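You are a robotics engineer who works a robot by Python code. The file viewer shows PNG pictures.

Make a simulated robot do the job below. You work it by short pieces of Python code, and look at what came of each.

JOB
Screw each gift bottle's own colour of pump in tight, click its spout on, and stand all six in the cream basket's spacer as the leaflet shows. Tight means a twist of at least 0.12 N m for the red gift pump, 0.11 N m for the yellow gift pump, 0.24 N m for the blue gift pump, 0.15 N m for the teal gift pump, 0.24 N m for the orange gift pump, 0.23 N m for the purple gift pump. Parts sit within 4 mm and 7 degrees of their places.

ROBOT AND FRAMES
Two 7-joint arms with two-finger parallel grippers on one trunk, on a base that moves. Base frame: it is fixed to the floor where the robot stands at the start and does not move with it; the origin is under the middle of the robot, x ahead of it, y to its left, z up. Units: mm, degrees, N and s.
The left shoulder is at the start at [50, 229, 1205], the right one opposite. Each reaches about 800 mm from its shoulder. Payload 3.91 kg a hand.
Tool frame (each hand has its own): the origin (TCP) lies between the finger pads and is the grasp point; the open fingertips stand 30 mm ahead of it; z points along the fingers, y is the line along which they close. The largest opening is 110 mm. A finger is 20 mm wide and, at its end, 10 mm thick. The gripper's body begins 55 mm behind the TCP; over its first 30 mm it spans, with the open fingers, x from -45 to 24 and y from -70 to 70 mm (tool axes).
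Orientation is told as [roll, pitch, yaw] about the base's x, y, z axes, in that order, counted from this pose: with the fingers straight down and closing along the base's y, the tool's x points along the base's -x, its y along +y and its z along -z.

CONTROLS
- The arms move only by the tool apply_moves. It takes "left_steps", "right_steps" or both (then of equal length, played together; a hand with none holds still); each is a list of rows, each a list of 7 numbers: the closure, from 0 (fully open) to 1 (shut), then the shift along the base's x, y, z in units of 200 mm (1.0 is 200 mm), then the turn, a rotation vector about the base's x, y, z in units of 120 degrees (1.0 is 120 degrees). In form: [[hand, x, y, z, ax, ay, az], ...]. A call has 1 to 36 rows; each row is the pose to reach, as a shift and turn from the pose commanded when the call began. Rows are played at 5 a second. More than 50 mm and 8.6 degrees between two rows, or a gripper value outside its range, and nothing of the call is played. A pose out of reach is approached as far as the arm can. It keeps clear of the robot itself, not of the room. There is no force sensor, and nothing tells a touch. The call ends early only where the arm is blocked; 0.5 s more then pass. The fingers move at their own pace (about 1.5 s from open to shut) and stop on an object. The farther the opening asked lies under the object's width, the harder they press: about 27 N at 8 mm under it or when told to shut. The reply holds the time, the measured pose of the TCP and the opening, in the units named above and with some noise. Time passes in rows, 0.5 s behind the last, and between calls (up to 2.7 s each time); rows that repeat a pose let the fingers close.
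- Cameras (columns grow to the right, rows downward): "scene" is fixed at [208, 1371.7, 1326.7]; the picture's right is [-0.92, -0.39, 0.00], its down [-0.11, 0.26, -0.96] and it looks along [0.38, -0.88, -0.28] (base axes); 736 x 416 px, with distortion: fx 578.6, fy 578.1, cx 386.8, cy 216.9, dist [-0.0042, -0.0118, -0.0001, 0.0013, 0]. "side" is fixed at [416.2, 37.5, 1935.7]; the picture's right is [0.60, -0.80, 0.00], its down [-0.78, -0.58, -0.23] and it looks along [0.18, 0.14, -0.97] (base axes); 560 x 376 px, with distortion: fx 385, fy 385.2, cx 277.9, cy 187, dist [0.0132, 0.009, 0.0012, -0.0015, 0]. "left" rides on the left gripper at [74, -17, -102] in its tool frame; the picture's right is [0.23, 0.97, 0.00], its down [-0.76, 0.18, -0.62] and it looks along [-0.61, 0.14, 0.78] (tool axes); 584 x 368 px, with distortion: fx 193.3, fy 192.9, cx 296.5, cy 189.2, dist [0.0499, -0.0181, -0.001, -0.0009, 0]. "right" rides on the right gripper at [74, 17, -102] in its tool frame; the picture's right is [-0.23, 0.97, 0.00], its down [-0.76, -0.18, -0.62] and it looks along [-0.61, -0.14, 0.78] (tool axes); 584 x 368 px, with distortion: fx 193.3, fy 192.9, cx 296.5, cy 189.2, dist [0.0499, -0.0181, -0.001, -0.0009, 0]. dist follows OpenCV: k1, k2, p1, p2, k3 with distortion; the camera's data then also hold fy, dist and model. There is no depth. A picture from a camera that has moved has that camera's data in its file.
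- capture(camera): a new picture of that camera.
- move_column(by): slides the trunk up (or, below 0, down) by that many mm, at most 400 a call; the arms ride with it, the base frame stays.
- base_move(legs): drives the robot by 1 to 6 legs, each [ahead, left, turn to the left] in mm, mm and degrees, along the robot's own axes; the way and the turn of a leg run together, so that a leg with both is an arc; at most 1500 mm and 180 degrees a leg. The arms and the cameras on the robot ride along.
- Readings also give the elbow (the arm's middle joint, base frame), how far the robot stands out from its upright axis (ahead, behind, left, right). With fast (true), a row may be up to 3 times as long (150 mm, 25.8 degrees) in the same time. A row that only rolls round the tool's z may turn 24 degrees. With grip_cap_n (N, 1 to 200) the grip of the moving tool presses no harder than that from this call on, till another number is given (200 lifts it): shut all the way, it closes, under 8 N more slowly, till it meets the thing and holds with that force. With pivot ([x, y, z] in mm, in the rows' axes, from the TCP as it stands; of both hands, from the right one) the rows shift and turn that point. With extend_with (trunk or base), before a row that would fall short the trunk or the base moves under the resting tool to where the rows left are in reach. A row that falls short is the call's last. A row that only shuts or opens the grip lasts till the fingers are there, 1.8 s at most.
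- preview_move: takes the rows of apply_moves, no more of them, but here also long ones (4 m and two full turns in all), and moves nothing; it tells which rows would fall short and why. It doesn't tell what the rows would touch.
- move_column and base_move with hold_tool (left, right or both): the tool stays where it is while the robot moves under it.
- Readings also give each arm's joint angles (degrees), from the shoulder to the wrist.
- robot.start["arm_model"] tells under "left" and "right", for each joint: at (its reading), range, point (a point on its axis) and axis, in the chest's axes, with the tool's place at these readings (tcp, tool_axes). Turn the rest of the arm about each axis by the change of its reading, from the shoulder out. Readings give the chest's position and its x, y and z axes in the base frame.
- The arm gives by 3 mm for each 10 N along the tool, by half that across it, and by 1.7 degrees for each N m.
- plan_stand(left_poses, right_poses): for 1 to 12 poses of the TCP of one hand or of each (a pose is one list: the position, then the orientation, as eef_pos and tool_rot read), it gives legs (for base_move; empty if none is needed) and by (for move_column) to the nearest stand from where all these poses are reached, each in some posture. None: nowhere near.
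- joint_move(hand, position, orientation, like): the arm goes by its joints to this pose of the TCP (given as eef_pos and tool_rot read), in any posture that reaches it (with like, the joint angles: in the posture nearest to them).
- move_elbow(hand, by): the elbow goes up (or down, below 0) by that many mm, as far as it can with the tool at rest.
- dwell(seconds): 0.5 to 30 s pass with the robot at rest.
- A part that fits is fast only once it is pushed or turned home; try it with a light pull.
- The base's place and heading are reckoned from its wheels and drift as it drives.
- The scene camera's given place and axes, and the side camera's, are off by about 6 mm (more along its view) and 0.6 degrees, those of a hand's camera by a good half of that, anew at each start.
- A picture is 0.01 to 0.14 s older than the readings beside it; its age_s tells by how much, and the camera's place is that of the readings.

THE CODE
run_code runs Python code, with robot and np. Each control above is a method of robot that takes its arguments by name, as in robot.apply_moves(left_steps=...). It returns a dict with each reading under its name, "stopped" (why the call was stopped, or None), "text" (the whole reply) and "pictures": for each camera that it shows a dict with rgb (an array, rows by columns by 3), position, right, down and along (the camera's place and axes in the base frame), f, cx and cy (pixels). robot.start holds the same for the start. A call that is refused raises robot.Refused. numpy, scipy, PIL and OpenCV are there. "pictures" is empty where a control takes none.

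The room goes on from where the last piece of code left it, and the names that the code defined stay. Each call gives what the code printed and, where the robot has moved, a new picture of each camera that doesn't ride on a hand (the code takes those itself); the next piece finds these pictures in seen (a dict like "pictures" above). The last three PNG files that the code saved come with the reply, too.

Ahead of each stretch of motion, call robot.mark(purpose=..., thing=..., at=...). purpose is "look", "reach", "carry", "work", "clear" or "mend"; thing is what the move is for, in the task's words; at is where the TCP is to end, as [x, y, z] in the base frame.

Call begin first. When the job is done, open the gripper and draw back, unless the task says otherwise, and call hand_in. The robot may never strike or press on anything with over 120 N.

Request:
begin()

```text
The code runs in /workdir/runs/start0.
clock: 0.0
left_eef_pos: [416.6, 386.7, 1154.4]
left_tool_rot: [0.1, -0.1, 0.2]
left_grip_width: 110.0
left_joint angles: [-21.1, 124.1, 23.8, 100.2, 121.0, -83.6, 21.9]
left_elbow: [129.1, 481.0, 1365.7]
right_eef_pos: [350.9, -35.1, 1188.2]
right_tool_rot: [0.1, 0.0, -0.1]
right_grip_width: 110.2
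right_joint angles: [105.4, 21.0, -73.8, 106.4, -69.3, 105.9, -89.5]
right_elbow: [330.2, -322.7, 1288.8]
trunk travel left (down, up): [-425.0, 78.0]
robot x, y, heading: [2.2, 2.4, -0.1]
stands out: [462.0, 295.0, 553.0, 383.0]
chest position: [-0.6, -0.2, 1204.2]
chest axes: [[1.0, 0.0, 0.0], [0.0, 1.0, 0.0], [0.0, 0.0, 1.0]]
at 0 s; pictures: scene, side
```

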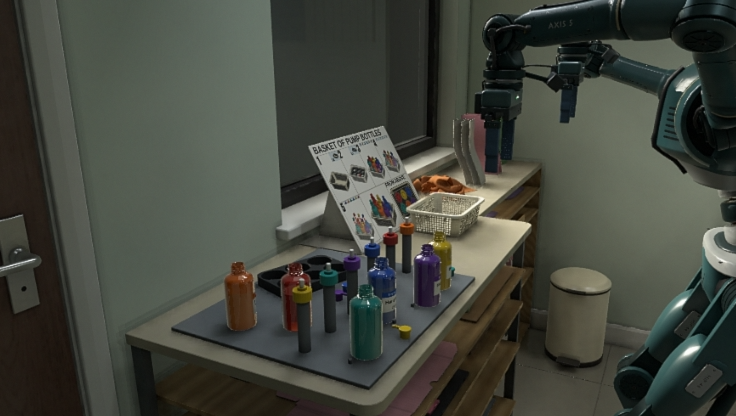

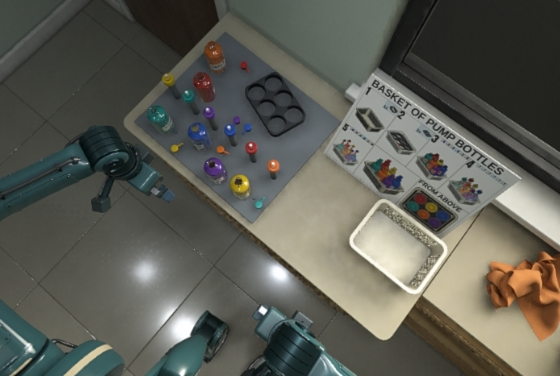

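```python
import cv2, json
from PIL import Image
print(robot.start.keys())
for k,v in robot.start.items():
    if k not in('pictures','text'): print(k,v)
P=robot.start['pictures']
for k,v in P.items(): print(k,{a:b for a,b in v.items() if a!='rgb'})
def sv(name,rgb,box=None,s=1):
    if box: rgb=rgb[box[1]:box[3],box[0]:box[2]]
    im=cv2.resize(rgb,None,fx=s,fy=s,interpolation=cv2.INTER_CUBIC)
    Image.fromarray(im).save(name)
l=robot.capture(camera='left'); r=robot.capture(camera='right')
print(l.keys()); print({a:b for a,b in l['pictures']['left'].items() if a!='rgb'})
sv('a.png',np.vstack([l['pictures']['left']['rgb'],r['pictures']['right']['rgb']]),s=2)
sv('b.png',P['side']['rgb'],(310,60,530,300),5)
sv('c.png',P['scene']['rgb'],(160,110,500,400),4)
```

```text
dict_keys(['stopped', 'text', 'clock', 'left_eef_pos', 'left_tool_rot', 'left_grip_width', 'left_joint angles', 'left_elbow', 'right_eef_pos', 'right_tool_rot', 'right_grip_width', 'right_joint angles', 'right_elbow', 'trunk travel left (down, up)', 'robot x, y, heading', 'stands out', 'chest position', 'chest axes', 'pictures', 'arm_model'])
stopped None
clock 0.0
left_eef_pos [416.6, 386.7, 1154.4]
left_tool_rot [0.1, -0.1, 0.2]
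left_grip_width 110.0
left_joint angles [-21.1, 124.1, 23.8, 100.2, 121.0, -83.6, 21.9]
left_elbow [129.1, 481.0, 1365.7]
right_eef_pos [350.9, -35.1, 1188.2]
right_tool_rot [0.1, 0.0, -0.1]
right_grip_width 110.2
right_joint angles [105.4, 21.0, -73.8, 106.4, -69.3, 105.9, -89.5]
right_elbow [330.2, -322.7, 1288.8]
trunk travel left (down, up) [-425.0, 78.0]
robot x, y, heading [2.2, 2.4, -0.1]
stands out [462.0, 295.0, 553.0, 383.0]
chest position [-0.6, -0.2, 1204.2]
chest axes [[1.0, 0.0, 0.0], [0.0, 1.0, 0.0], [0.0, 0.0, 1.0]]
arm_model {'left': {'at': [-21.11, 124.15, 23.78, 100.16, 120.99, -83.62, 21.9], 'range': [[-66.0, 170.0], [-23.0, 147.0], [-147.0, 147.0], [2.0, 144.0], [-164.0, 164.0], [-115.0, 115.0], [-172.0, 172.0]], 'point': [[50.0, 164.6, 0.0], [50.0, 229.0, 0.0], [68.8, 306.0, 48.7], [132.2, 481.0, 162.0], [228.2, 461.1, 161.6], [416.5, 385.9, 139.1], [416.5, 385.9, 84.1]], 'axis': [[0.0, -1.0, 0.0], [0.9329, 0.0, -0.3602], [-0.2022, -0.8276, -0.5237], [0.1034, 0.5137, -0.8517], [-0.9229, 0.3688, 0.1104], [-0.3711, -0.9286, -0.0006], [-0.0009, -0.0003, 1.0]], 'slides': [False, False, False, False, False, False, False], 'tcp': [416.6, 385.9, -50.9], 'tool_axes': [[-1.0, -0.002, -0.0009], [-0.002, 1.0, 0.0003], [0.0009, 0.0003, -1.0]]}, 'right': {'at': [105.39, 20.98, -73.82, 106.43, -69.33, 105.93, -89.5], 'range': [[-66.0, 170.0], [-23.0, 147.0], [-147.0, 147.0], [2.0, 144.0], [-164.0, 164.0], [-115.0, 115.0], [-172.0, 172.0]], 'point': [[50.0, -164.6, 0.0], [50.0, -229.0, 0.0], [133.7, -262.3, 23.0], [334.2, -322.1, 84.0], [352.2, -231.6, 117.2], [350.7, -35.5, 173.3], [350.7, -35.4, 118.3]], 'axis': [[0.0, -1.0, 0.0], [0.2653, 0.0, -0.9642], [0.9002, -0.3581, 0.2477], [-0.351, -0.2602, 0.8995], [-0.0074, 0.9614, 0.2752], [-1.0, -0.0077, 0.0], [0.0,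 0.0008, -1.0]], 'slides': [False, False, False, False, False, False, False], 'tcp': [350.7, -35.3, -16.7], 'tool_axes': [[-1.0, 0.001, 0.0], [0.001, 1.0, 0.0008], [0.0, 0.0008, -1.0]]}}
scene {'position': array([ 208. , 1371.7, 1326.7]), 'right': array([-0.9203, -0.3913,  0.    ]), 'down': array([-0.1101,  0.259 , -0.9596]), 'along': array([ 0.3755, -0.8831, -0.2814]), 'f': 578.6, 'cx': 386.8, 'cy': 216.9, 'fy': 578.1, 'dist': array([-0.0042, -0.0118, -0.0001,  0.0013,  0.    ]), 'model': 'radial', 'age_s': 0.035}
right {'position': array([ 277.1,  -17. , 1290.7]), 'right': array([0.2289, 0.9734, 0.0013]), 'down': array([ 0.7615, -0.1799,  0.6227]), 'along': array([ 0.6064, -0.1415, -0.7825]), 'f': 193.3, 'cx': 296.5, 'cy': 189.2, 'fy': 192.9, 'dist': array([ 0.0499, -0.0181, -0.001 , -0.0009,  0.    ]), 'model': 'radial', 'age_s': 0.048}
left {'position': array([ 344.3,  368.6, 1255.9]), 'right': array([-2.299e-01,  9.732e-01, -7.000e-04]), 'down': array([0.761 , 0.1803, 0.6232]), 'along': array([ 0.6066,  0.1427, -0.7821]), 'f': 193.3, 'cx': 296.5, 'cy': 189.2, 'fy': 192.9, 'dist': array([ 0.0499, -0.0181, -0.001 , -0.0009,  0.    ]), 'model': 'radial', 'age_s': 0.028}
side {'position': array([ 416.2,   37.5, 1935.7]), 'right': array([ 0.5953, -0.8035,  0.    ]), 'down': array([-0.782 , -0.5794, -0.2296]), 'along': array([ 0.1845,  0.1367, -0.9733]), 'f': 385.0, 'cx': 277.9, 'cy': 187.0, 'fy': 385.2, 'dist': array([ 0.0132,  0.009 ,  0.0012, -0.0015,  0.    ]), 'model': 'radial', 'age_s': 0.025}
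dict_keys(['stopped', 'text', 'taken', 'pictures'])
{'position': array([ 344.3,  368.6, 1255.9]), 'right': array([-2.299e-01,  9.732e-01, -7.000e-04]), 'down': array([0.761 , 0.1803, 0.6232]), 'along': array([ 0.6066,  0.1427, -0.7821]), 'f': 193.3, 'cx': 296.5, 'cy': 189.2, 'fy': 192.9, 'dist': array([ 0.0499, -0.0181, -0.001 , -0.0009,  0.    ]), 'model': 'radial', 'age_s': 0.028}
at 0 s; pictures: a.png, b.png, c.png
```

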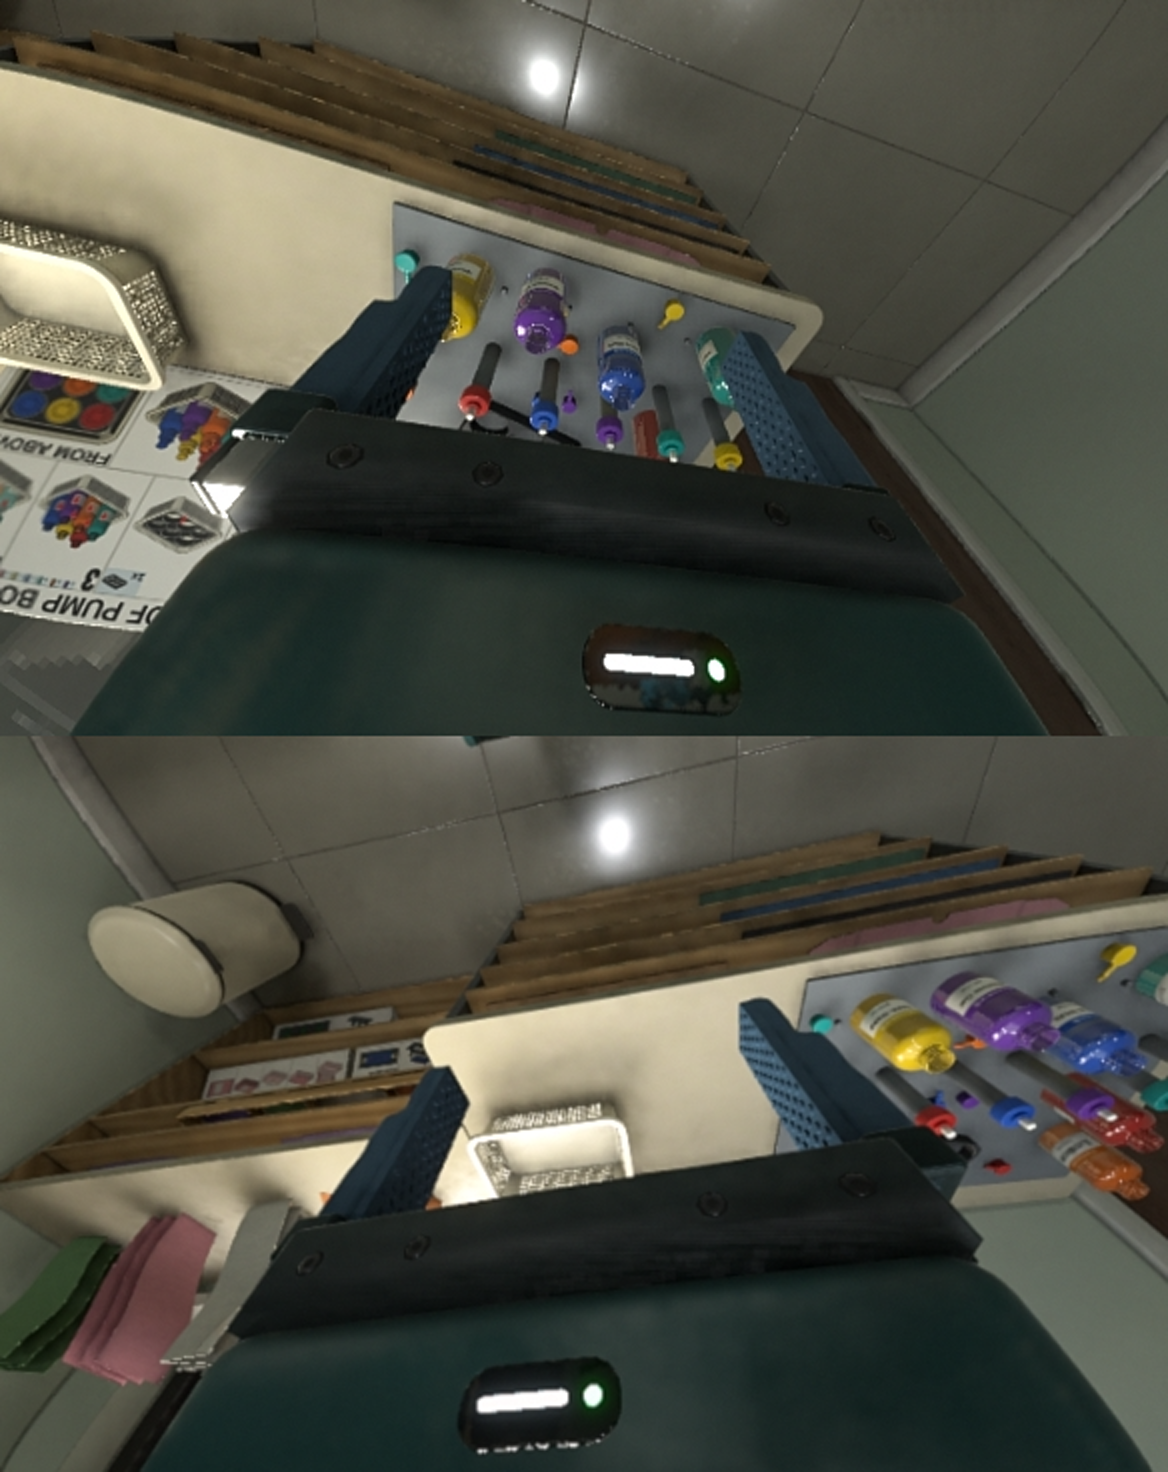

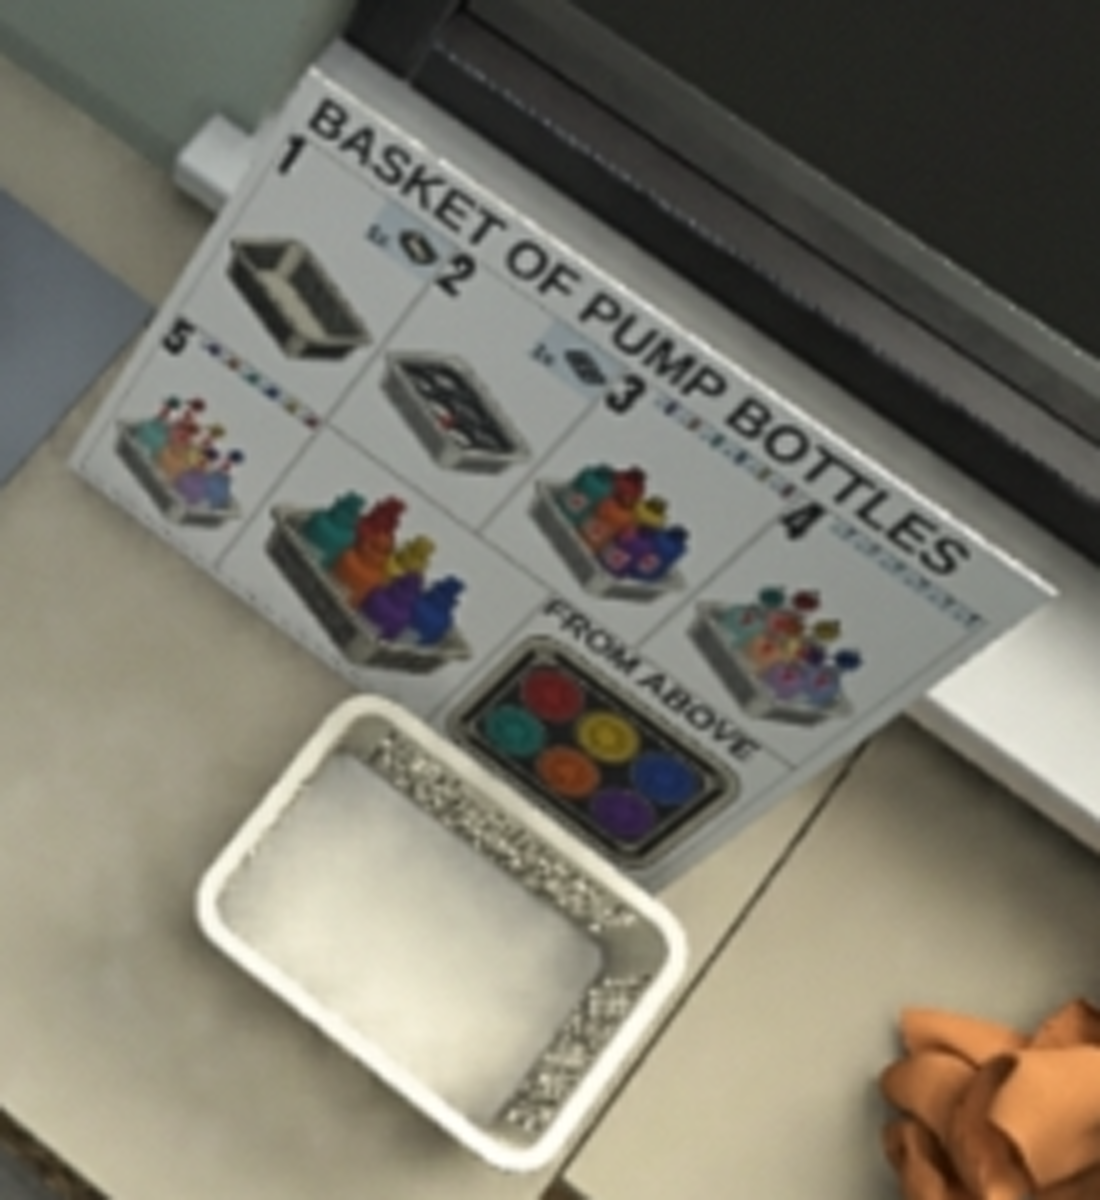

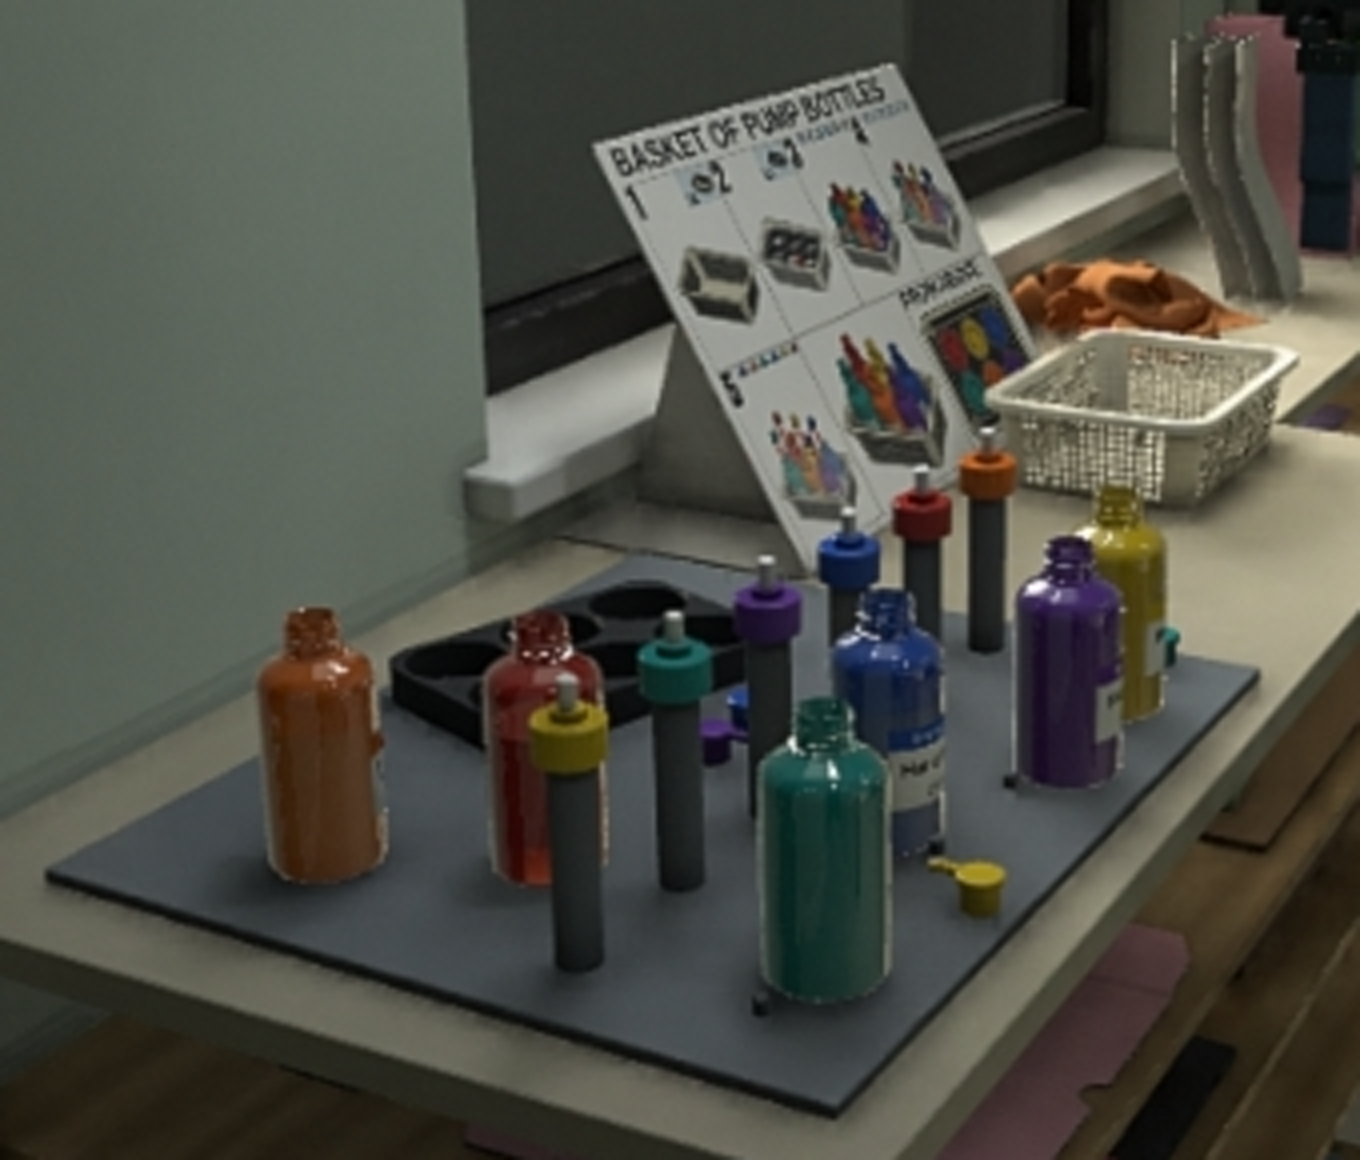

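```python
def cap(cam,n=1):
    acc=None
    for i in range(n):
        p=robot.capture(camera=cam)['pictures'][cam]
        acc=p['rgb'].astype(float) if acc is None else acc+p['rgb']
    p=dict(p); p['rgb']=np.clip(acc/n+.5,0,255).astype(np.uint8); return p
def sv(name,rgb,box=None,s=1,g=1.0,grid=0):
    x0,y0=0,0
    if box: rgb=rgb[box[1]:box[3],box[0]:box[2]]; x0,y0=box[:2]
    im=cv2.resize(rgb,None,fx=s,fy=s,interpolation=cv2.INTER_LANCZOS4)
    if g!=1: im=(255*(im/255.)**g).astype(np.uint8)
    im=np.ascontiguousarray(im)
    if grid:
        for x in range((x0//grid+1)*grid,x0+rgb.shape[1],grid):
            X=int((x-x0+.5)*s); cv2.line(im,(X,0),(X,8),(255,255,0),1); cv2.putText(im,str(x),(X-12,20),0,.4,(255,255,0),1)
        for y in range((y0//grid+1)*grid,y0+rgb.shape[0],grid):
            Y=int((y-y0+.5)*s); cv2.line(im,(0,Y),(8,Y),(255,255,0),1); cv2.putText(im,str(y),(10,Y+4),0,.4,(255,255,0),1)
    if name: Image.fromarray(im).save(name)
    return im
S0={c:cap(c,8) for c in('scene','side','left','right')}
sv('a.png',S0['side']['rgb'],(120,20,340,230),6,.75,10)
sv('b.png',S0['scene']['rgb'],(210,205,480,390),5,.7,10)
sv('c.png',S0['left']['rgb'],(185,90,400,245),6,.8,10)
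r=robot.capture(camera='side'); print(r['text'])
```

```text
taken
at 0 s; pictures: a.png, b.png, c.png
```

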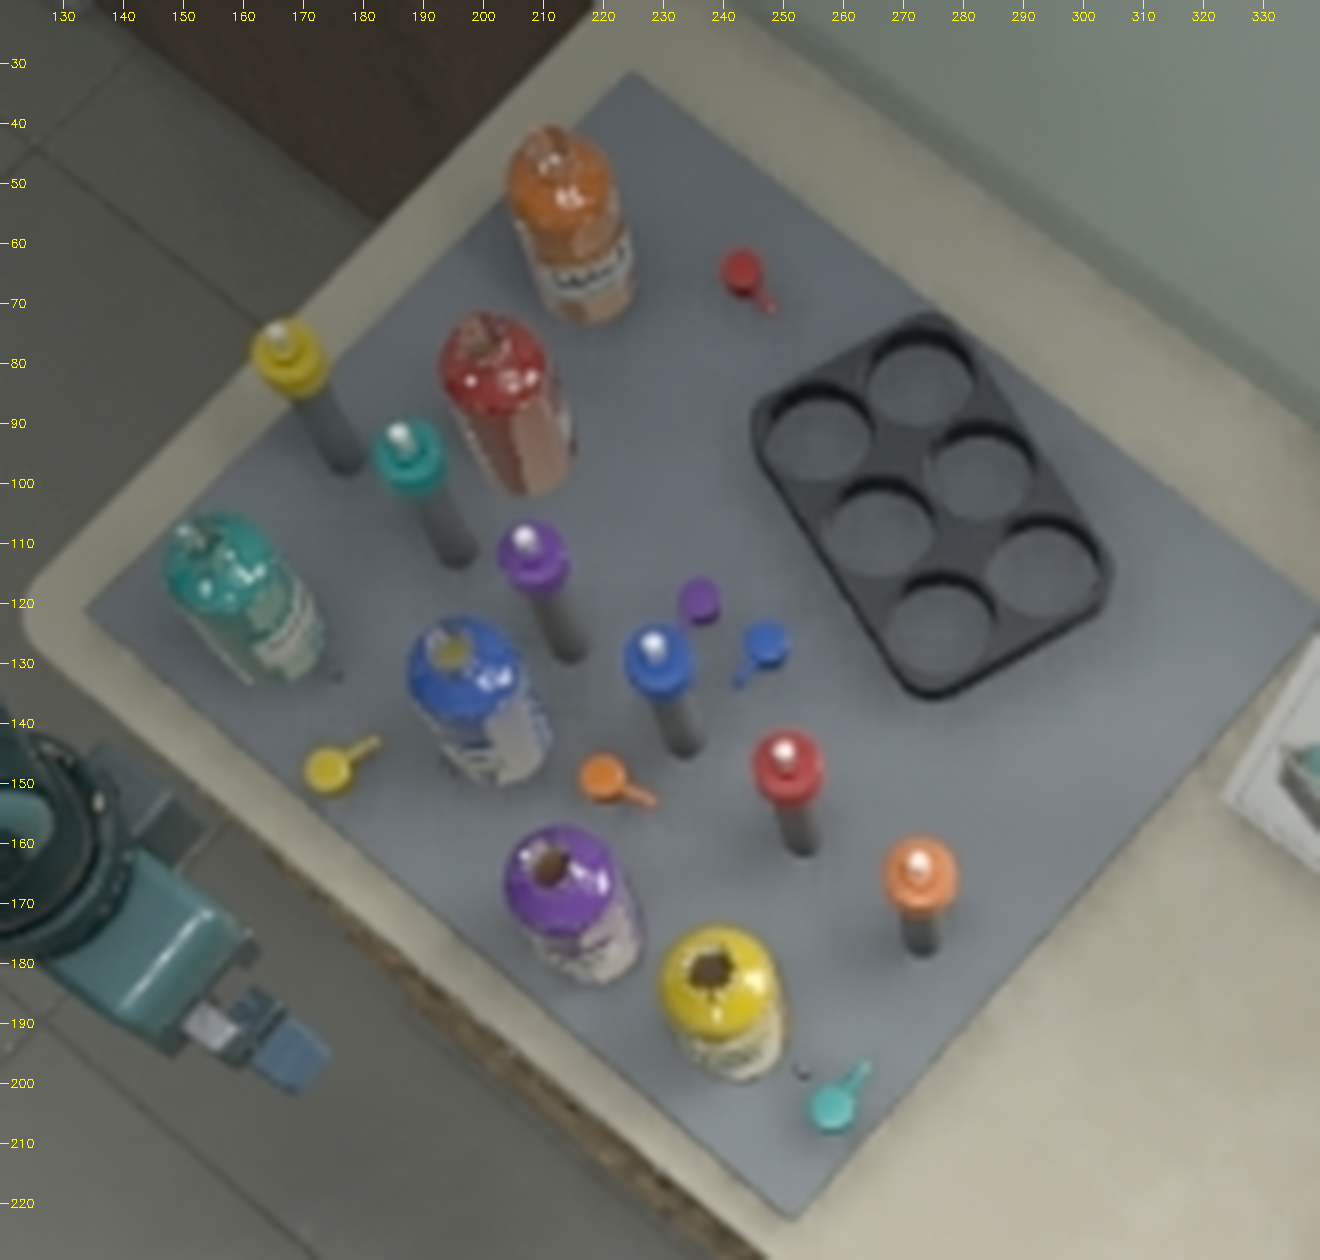

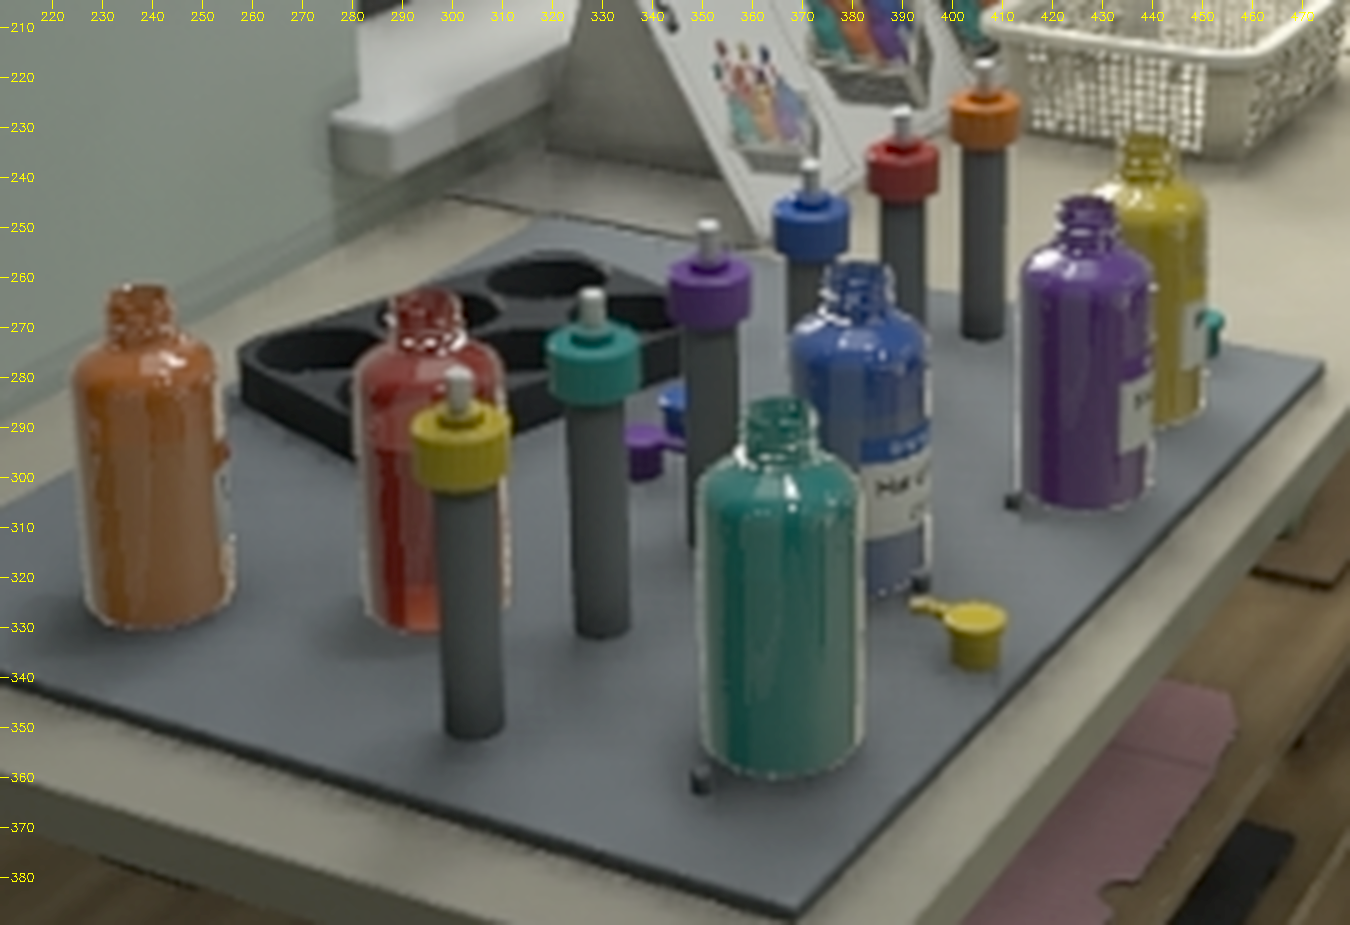

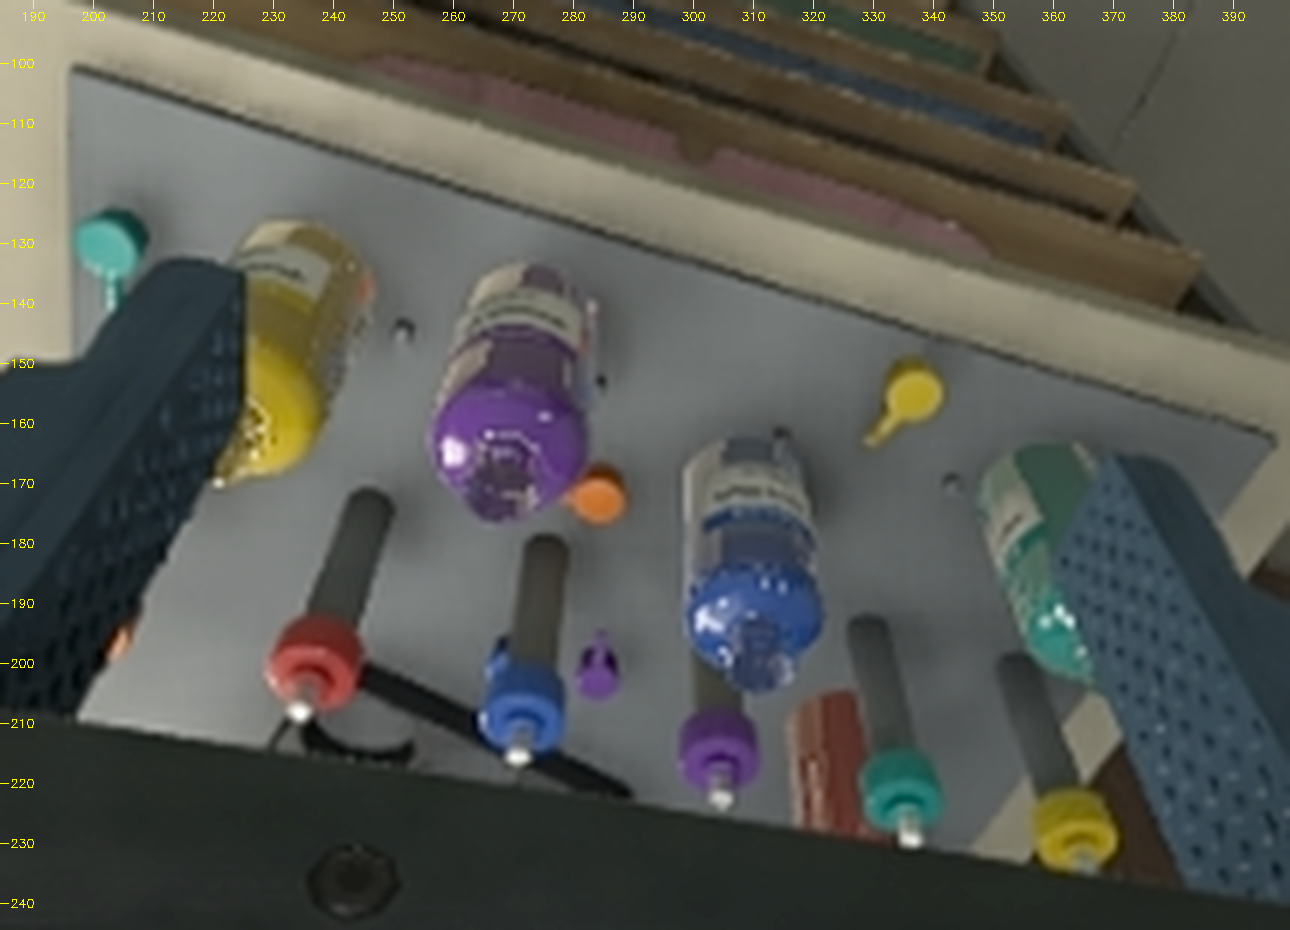

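```python
from scipy.spatial.transform import Rotation as Rot
from scipy.optimize import least_squares
np.set_printoptions(precision=1,suppress=True,linewidth=150)
def KM(p): return np.array([[p['f'],0,p['cx']],[0,p['fy'],p['cy']],[0,0,1.]])
def RM(p):
    R=np.array([p['right'],p['down'],p['along']],float); u,s,vt=np.linalg.svd(R); return u@vt
def proj(p,X):
    X=np.atleast_2d(np.array(X,float)); c=(X-p['position'])@RM(p).T
    x=c[:,0]/c[:,2]; y=c[:,1]/c[:,2]; k1,k2,p1,p2,k3=p['dist']; r2=x*x+y*y
    rad=1+k1*r2+k2*r2*r2
    xd=x*rad+2*p1*x*y+p2*(r2+2*x*x); yd=y*rad+p1*(r2+2*y*y)+2*p2*x*y
    return np.c_[p['f']*xd+p['cx'],p['fy']*yd+p['cy']]
def ray(p,uv):
    n=cv2.undistortPointsIter(np.array([[uv]],float),KM(p),np.array(p['dist'],float),None,None,(3,50,1e-9))[0,0]
    d=RM(p).T@np.array([n[0],n[1],1.]); return d/np.linalg.norm(d)
def atz(p,uv,z):
    d=ray(p,uv); return p['position']+d*(z-p['position'][2])/d[2]
def tri(obs):
    A=np.zeros((3,3));b=np.zeros(3)
    for p,uv in obs:
        d=ray(p,uv);M=np.eye(3)-np.outer(d,d);A+=M;b+=M@p['position']
    X=np.linalg.solve(A,b)
    f=lambda X:np.concatenate([proj(p,X)[0]-uv for p,uv in obs])
    r=least_squares(f,X); return r.x,r.fun
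def px(X,Y,box,s): return (box[0]+(X+.5)/s-.5, box[1]+(Y+.5)/s-.5)
sd=lambda X,Y:px(X,Y,(120,20),6); sc=lambda X,Y:px(X,Y,(210,205),5); lf=lambda X,Y:px(X,Y,(185,90),6)
O={
'stem_y':dict(side=sd(276,333),scene=sc(458,373)),
'stem_t':dict(side=sd(399,433),scene=sc(592,293),left=lf(910,838)),
'stem_p':dict(side=sd(524,537),scene=sc(708,226),left=lf(722,799)),
'stem_b':dict(side=sd(653,642),scene=sc(811,163),left=lf(519,757)),
'stem_r':dict(side=sd(784,750),scene=sc(903,111),left=lf(300,712)),
'stem_o':dict(side=sd(918,861),scene=sc(985,62)),
'sp_y':dict(side=sd(327,770),scene=sc(976,617),left=lf(914,396)),
'sp_p':dict(side=sd(699,599),scene=sc(640,434),left=lf(598,682)),
'sp_o':dict(side=sd(602,776),left=lf(598,500)),
'sp_t':dict(side=sd(831,1109),left=lf(108,246)),
'mat_fl':dict(side=sd(85,608),scene=sc(795,908),left=lf(1276,438)),
'mat_fr':dict(side=sd(793,1219),scene=sc(1324,363),left=lf(74,67)),
'neck_p':dict(side=sd(548,862),scene=sc(1087,203),left=lf(505,492)),
'neck_b':dict(side=sd(450,648),scene=sc(860,268),left=lf(760,663)),
'neck_y':dict(side=sd(710,968),scene=sc(1148,138)),
'neck_t':dict(side=sd(195,537),scene=sc(781,406)),
'neck_r':dict(side=sd(480,333),scene=sc(427,295)),
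'neck_o':dict(side=sd(550,147),scene=sc(139,292)),
}
for k,o in O.items():
    X,res=tri([(S0[c],uv) for c,uv in o.items()]); print(k,X,res)
sv('a.png',S0['right']['rgb'],(385,80,584,245),6,.8,10)
sv('b.png',S0['left']['rgb'][::-1,::-1],(584-130,368-330,584,368-100),6,.8,10)
sv('c.png',S0['side']['rgb'],(335,180,465,305),9,1,10)
```

```text
stem_y [678.  618.4 962.4] [ 0.6 -2.2  1.2  0.6]
stem_t [670.6 539.8 962.6] [ 0.2 -1.5  1.5  1.2 -0.3  1.2]
stem_p [664.1 462.1 963. ] [-0.1 -1.5  1.3  1.  -0.6  0.8]
stem_b [657.8 383.8 964.3] [-0.5 -1.4  1.2  1.1 -0.9  0.8]
stem_r [651.6 306.  964.2] [-0.7 -1.4  0.8  1.1 -1.1  0.5]
stem_o [646.3 224.2 965.9] [ 0.4 -1.   0.8  0.3]
sp_y [538.2 510.2 851.8] [ 0.  -1.6  0.9  0.3 -0.5  0. ]
sp_p [718.4 418.8 852.4] [-0.1 -1.5  1.2  0.9 -0.7  0.8]
sp_o [614.1 399.2 850. ] [-0.3 -0.7 -0.5 -0.5]
sp_t [550.6 208.  844.4] [ 0.  -1.2 -0.3 -0.8]
mat_fl [534.  672.4 831.5] [ 0.4 -1.3  0.9  0.4 -0.1  0.5]
mat_fr [496.6 195.2 834. ] [-1.2 -1.4  0.1  1.  -1.5  0.1]
neck_p [550.4 361.7 955.3] [-1.  -1.7  1.   1.  -1.3  0.5]
neck_b [603.3 459.4 954.1] [-0.5 -1.5  1.5  1.2 -0.9  1.2]
neck_y [555.6 270.  955.7] [ 0.4 -1.1  0.9  0.2]
neck_t [577.9 584.9 954.8] [ 0.5 -1.6  1.   0.3]
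neck_r [735.2 545.7 955.4] [ 0.4 -1.7  1.   0.5]
neck_o [832.6 582.1 954.4] [ 0.4 -2.1  1.2  0.7]
at 0 s; pictures: a.png, b.png, c.png
```

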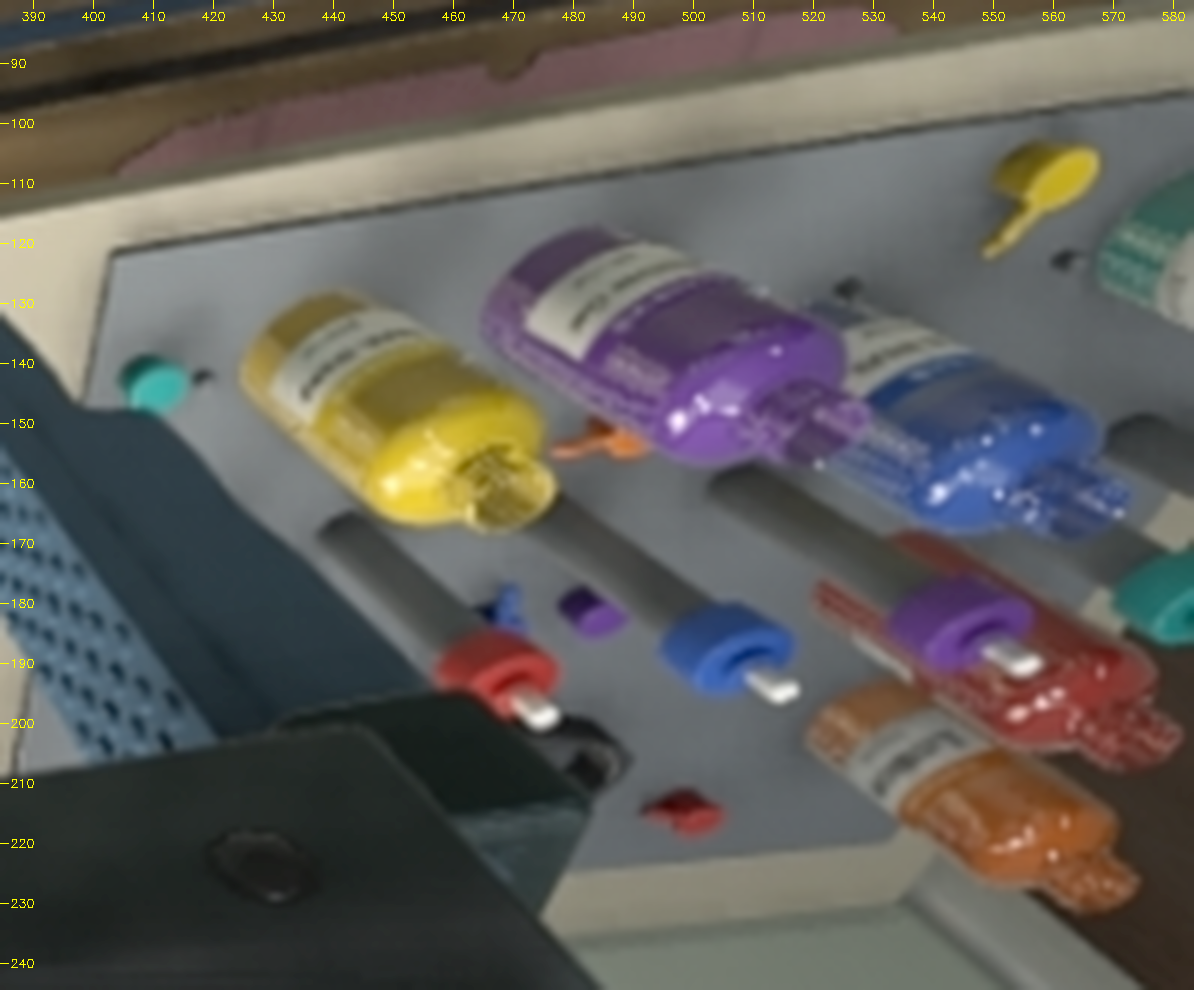

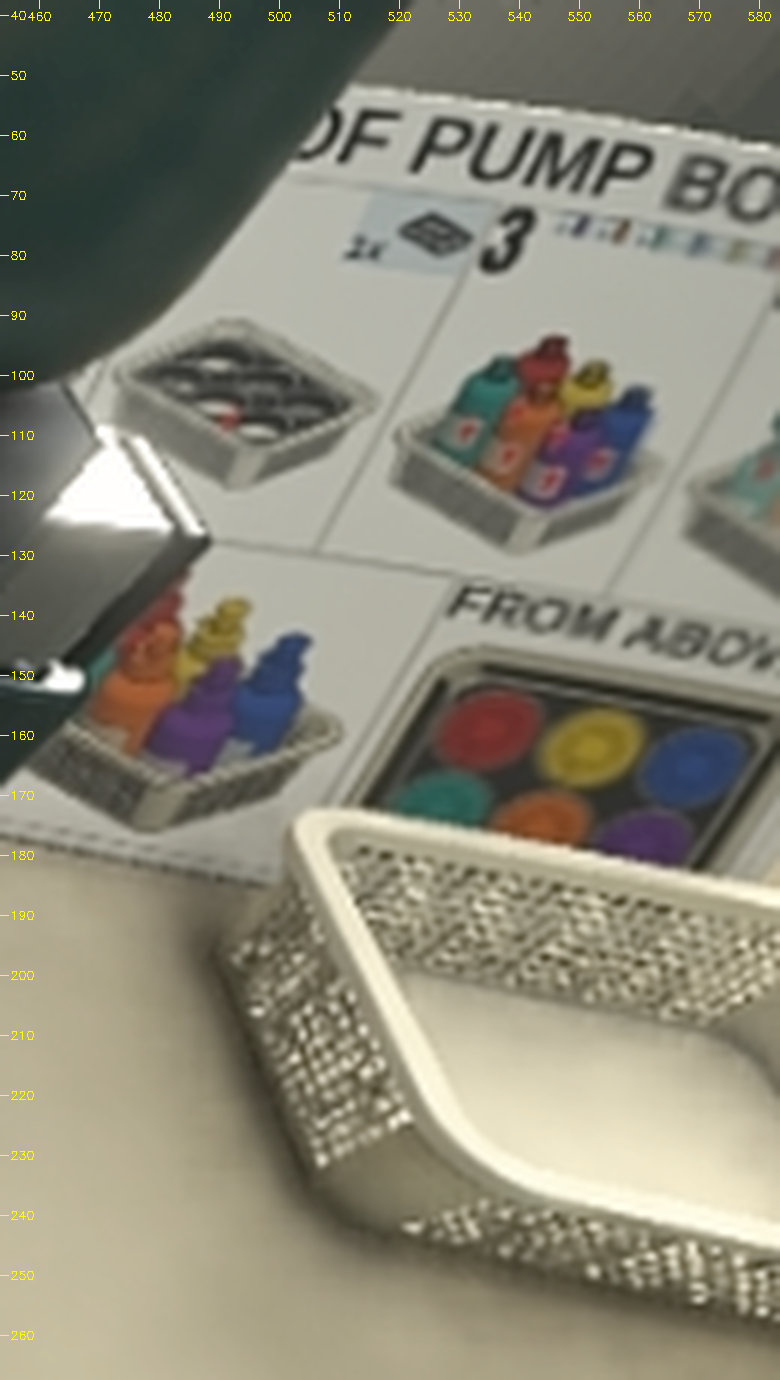

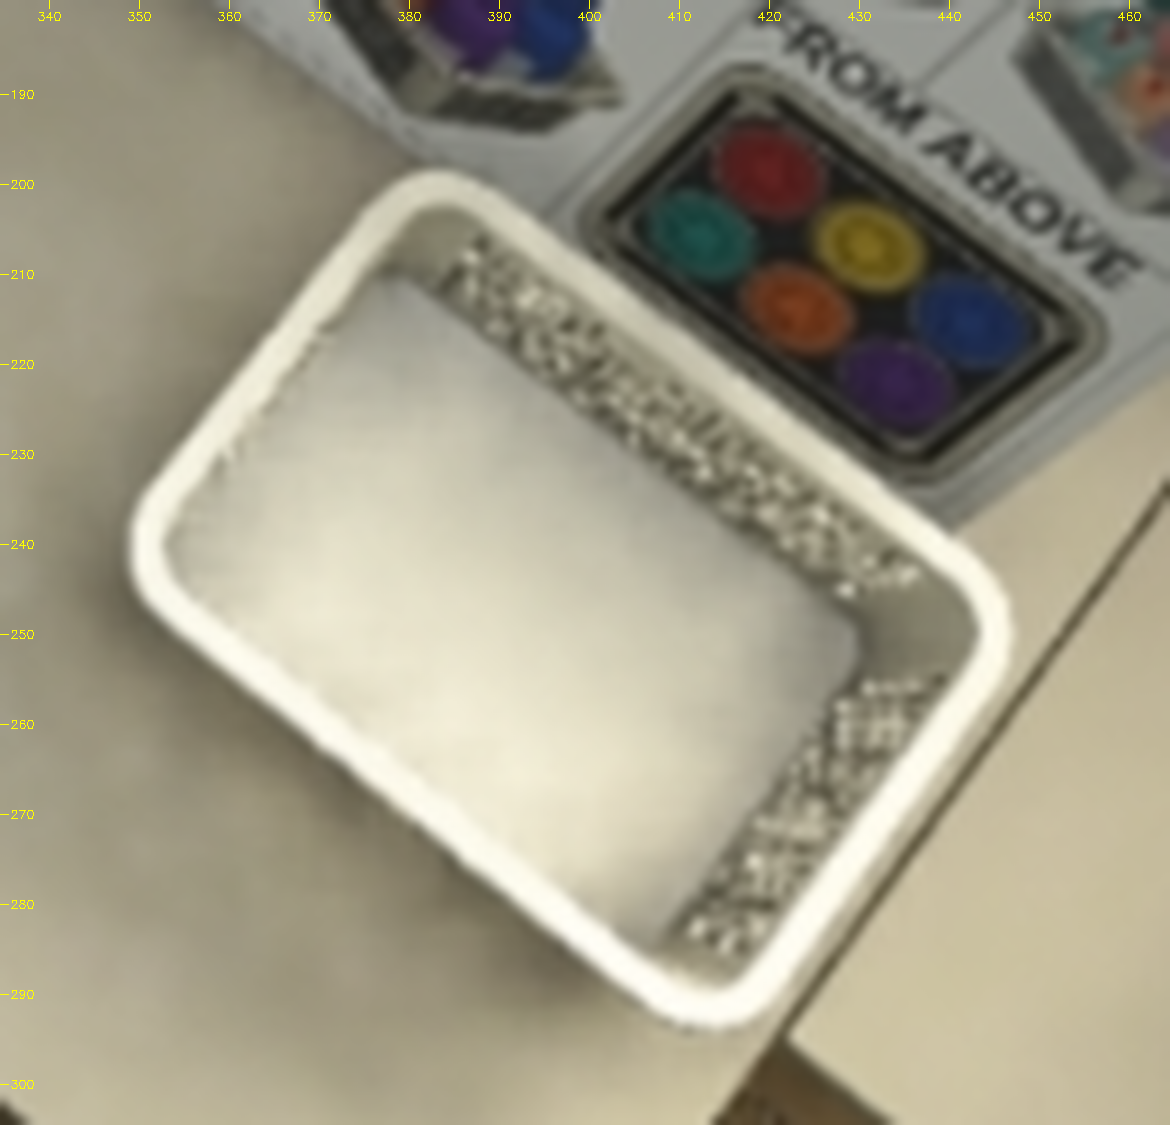

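```python
sv('a.png',S0['scene']['rgb'],(400,0,736,416),3,.6,20)
sv('b.png',S0['side']['rgb'],(0,120,420,376),3,.6,20)
sv('c.png',S0['right']['rgb'],(100,0,584,200),3,.6,20)
print(robot.plan_stand(left_poses=[[833,582,960,0,0,0],[678,618,1080,0,0,0],[580,130,1080,0,0,0]],right_poses=[[700,-190,980,0,0,0],[580,130,1000,0,0,0]]))
```

```text
{'stopped': None, 'text': 'legs: None\nby: None', 'legs': None, 'by': None, 'pictures': {}}
at 0 s; pictures: scene, side, a.png, b.png, c.png
```

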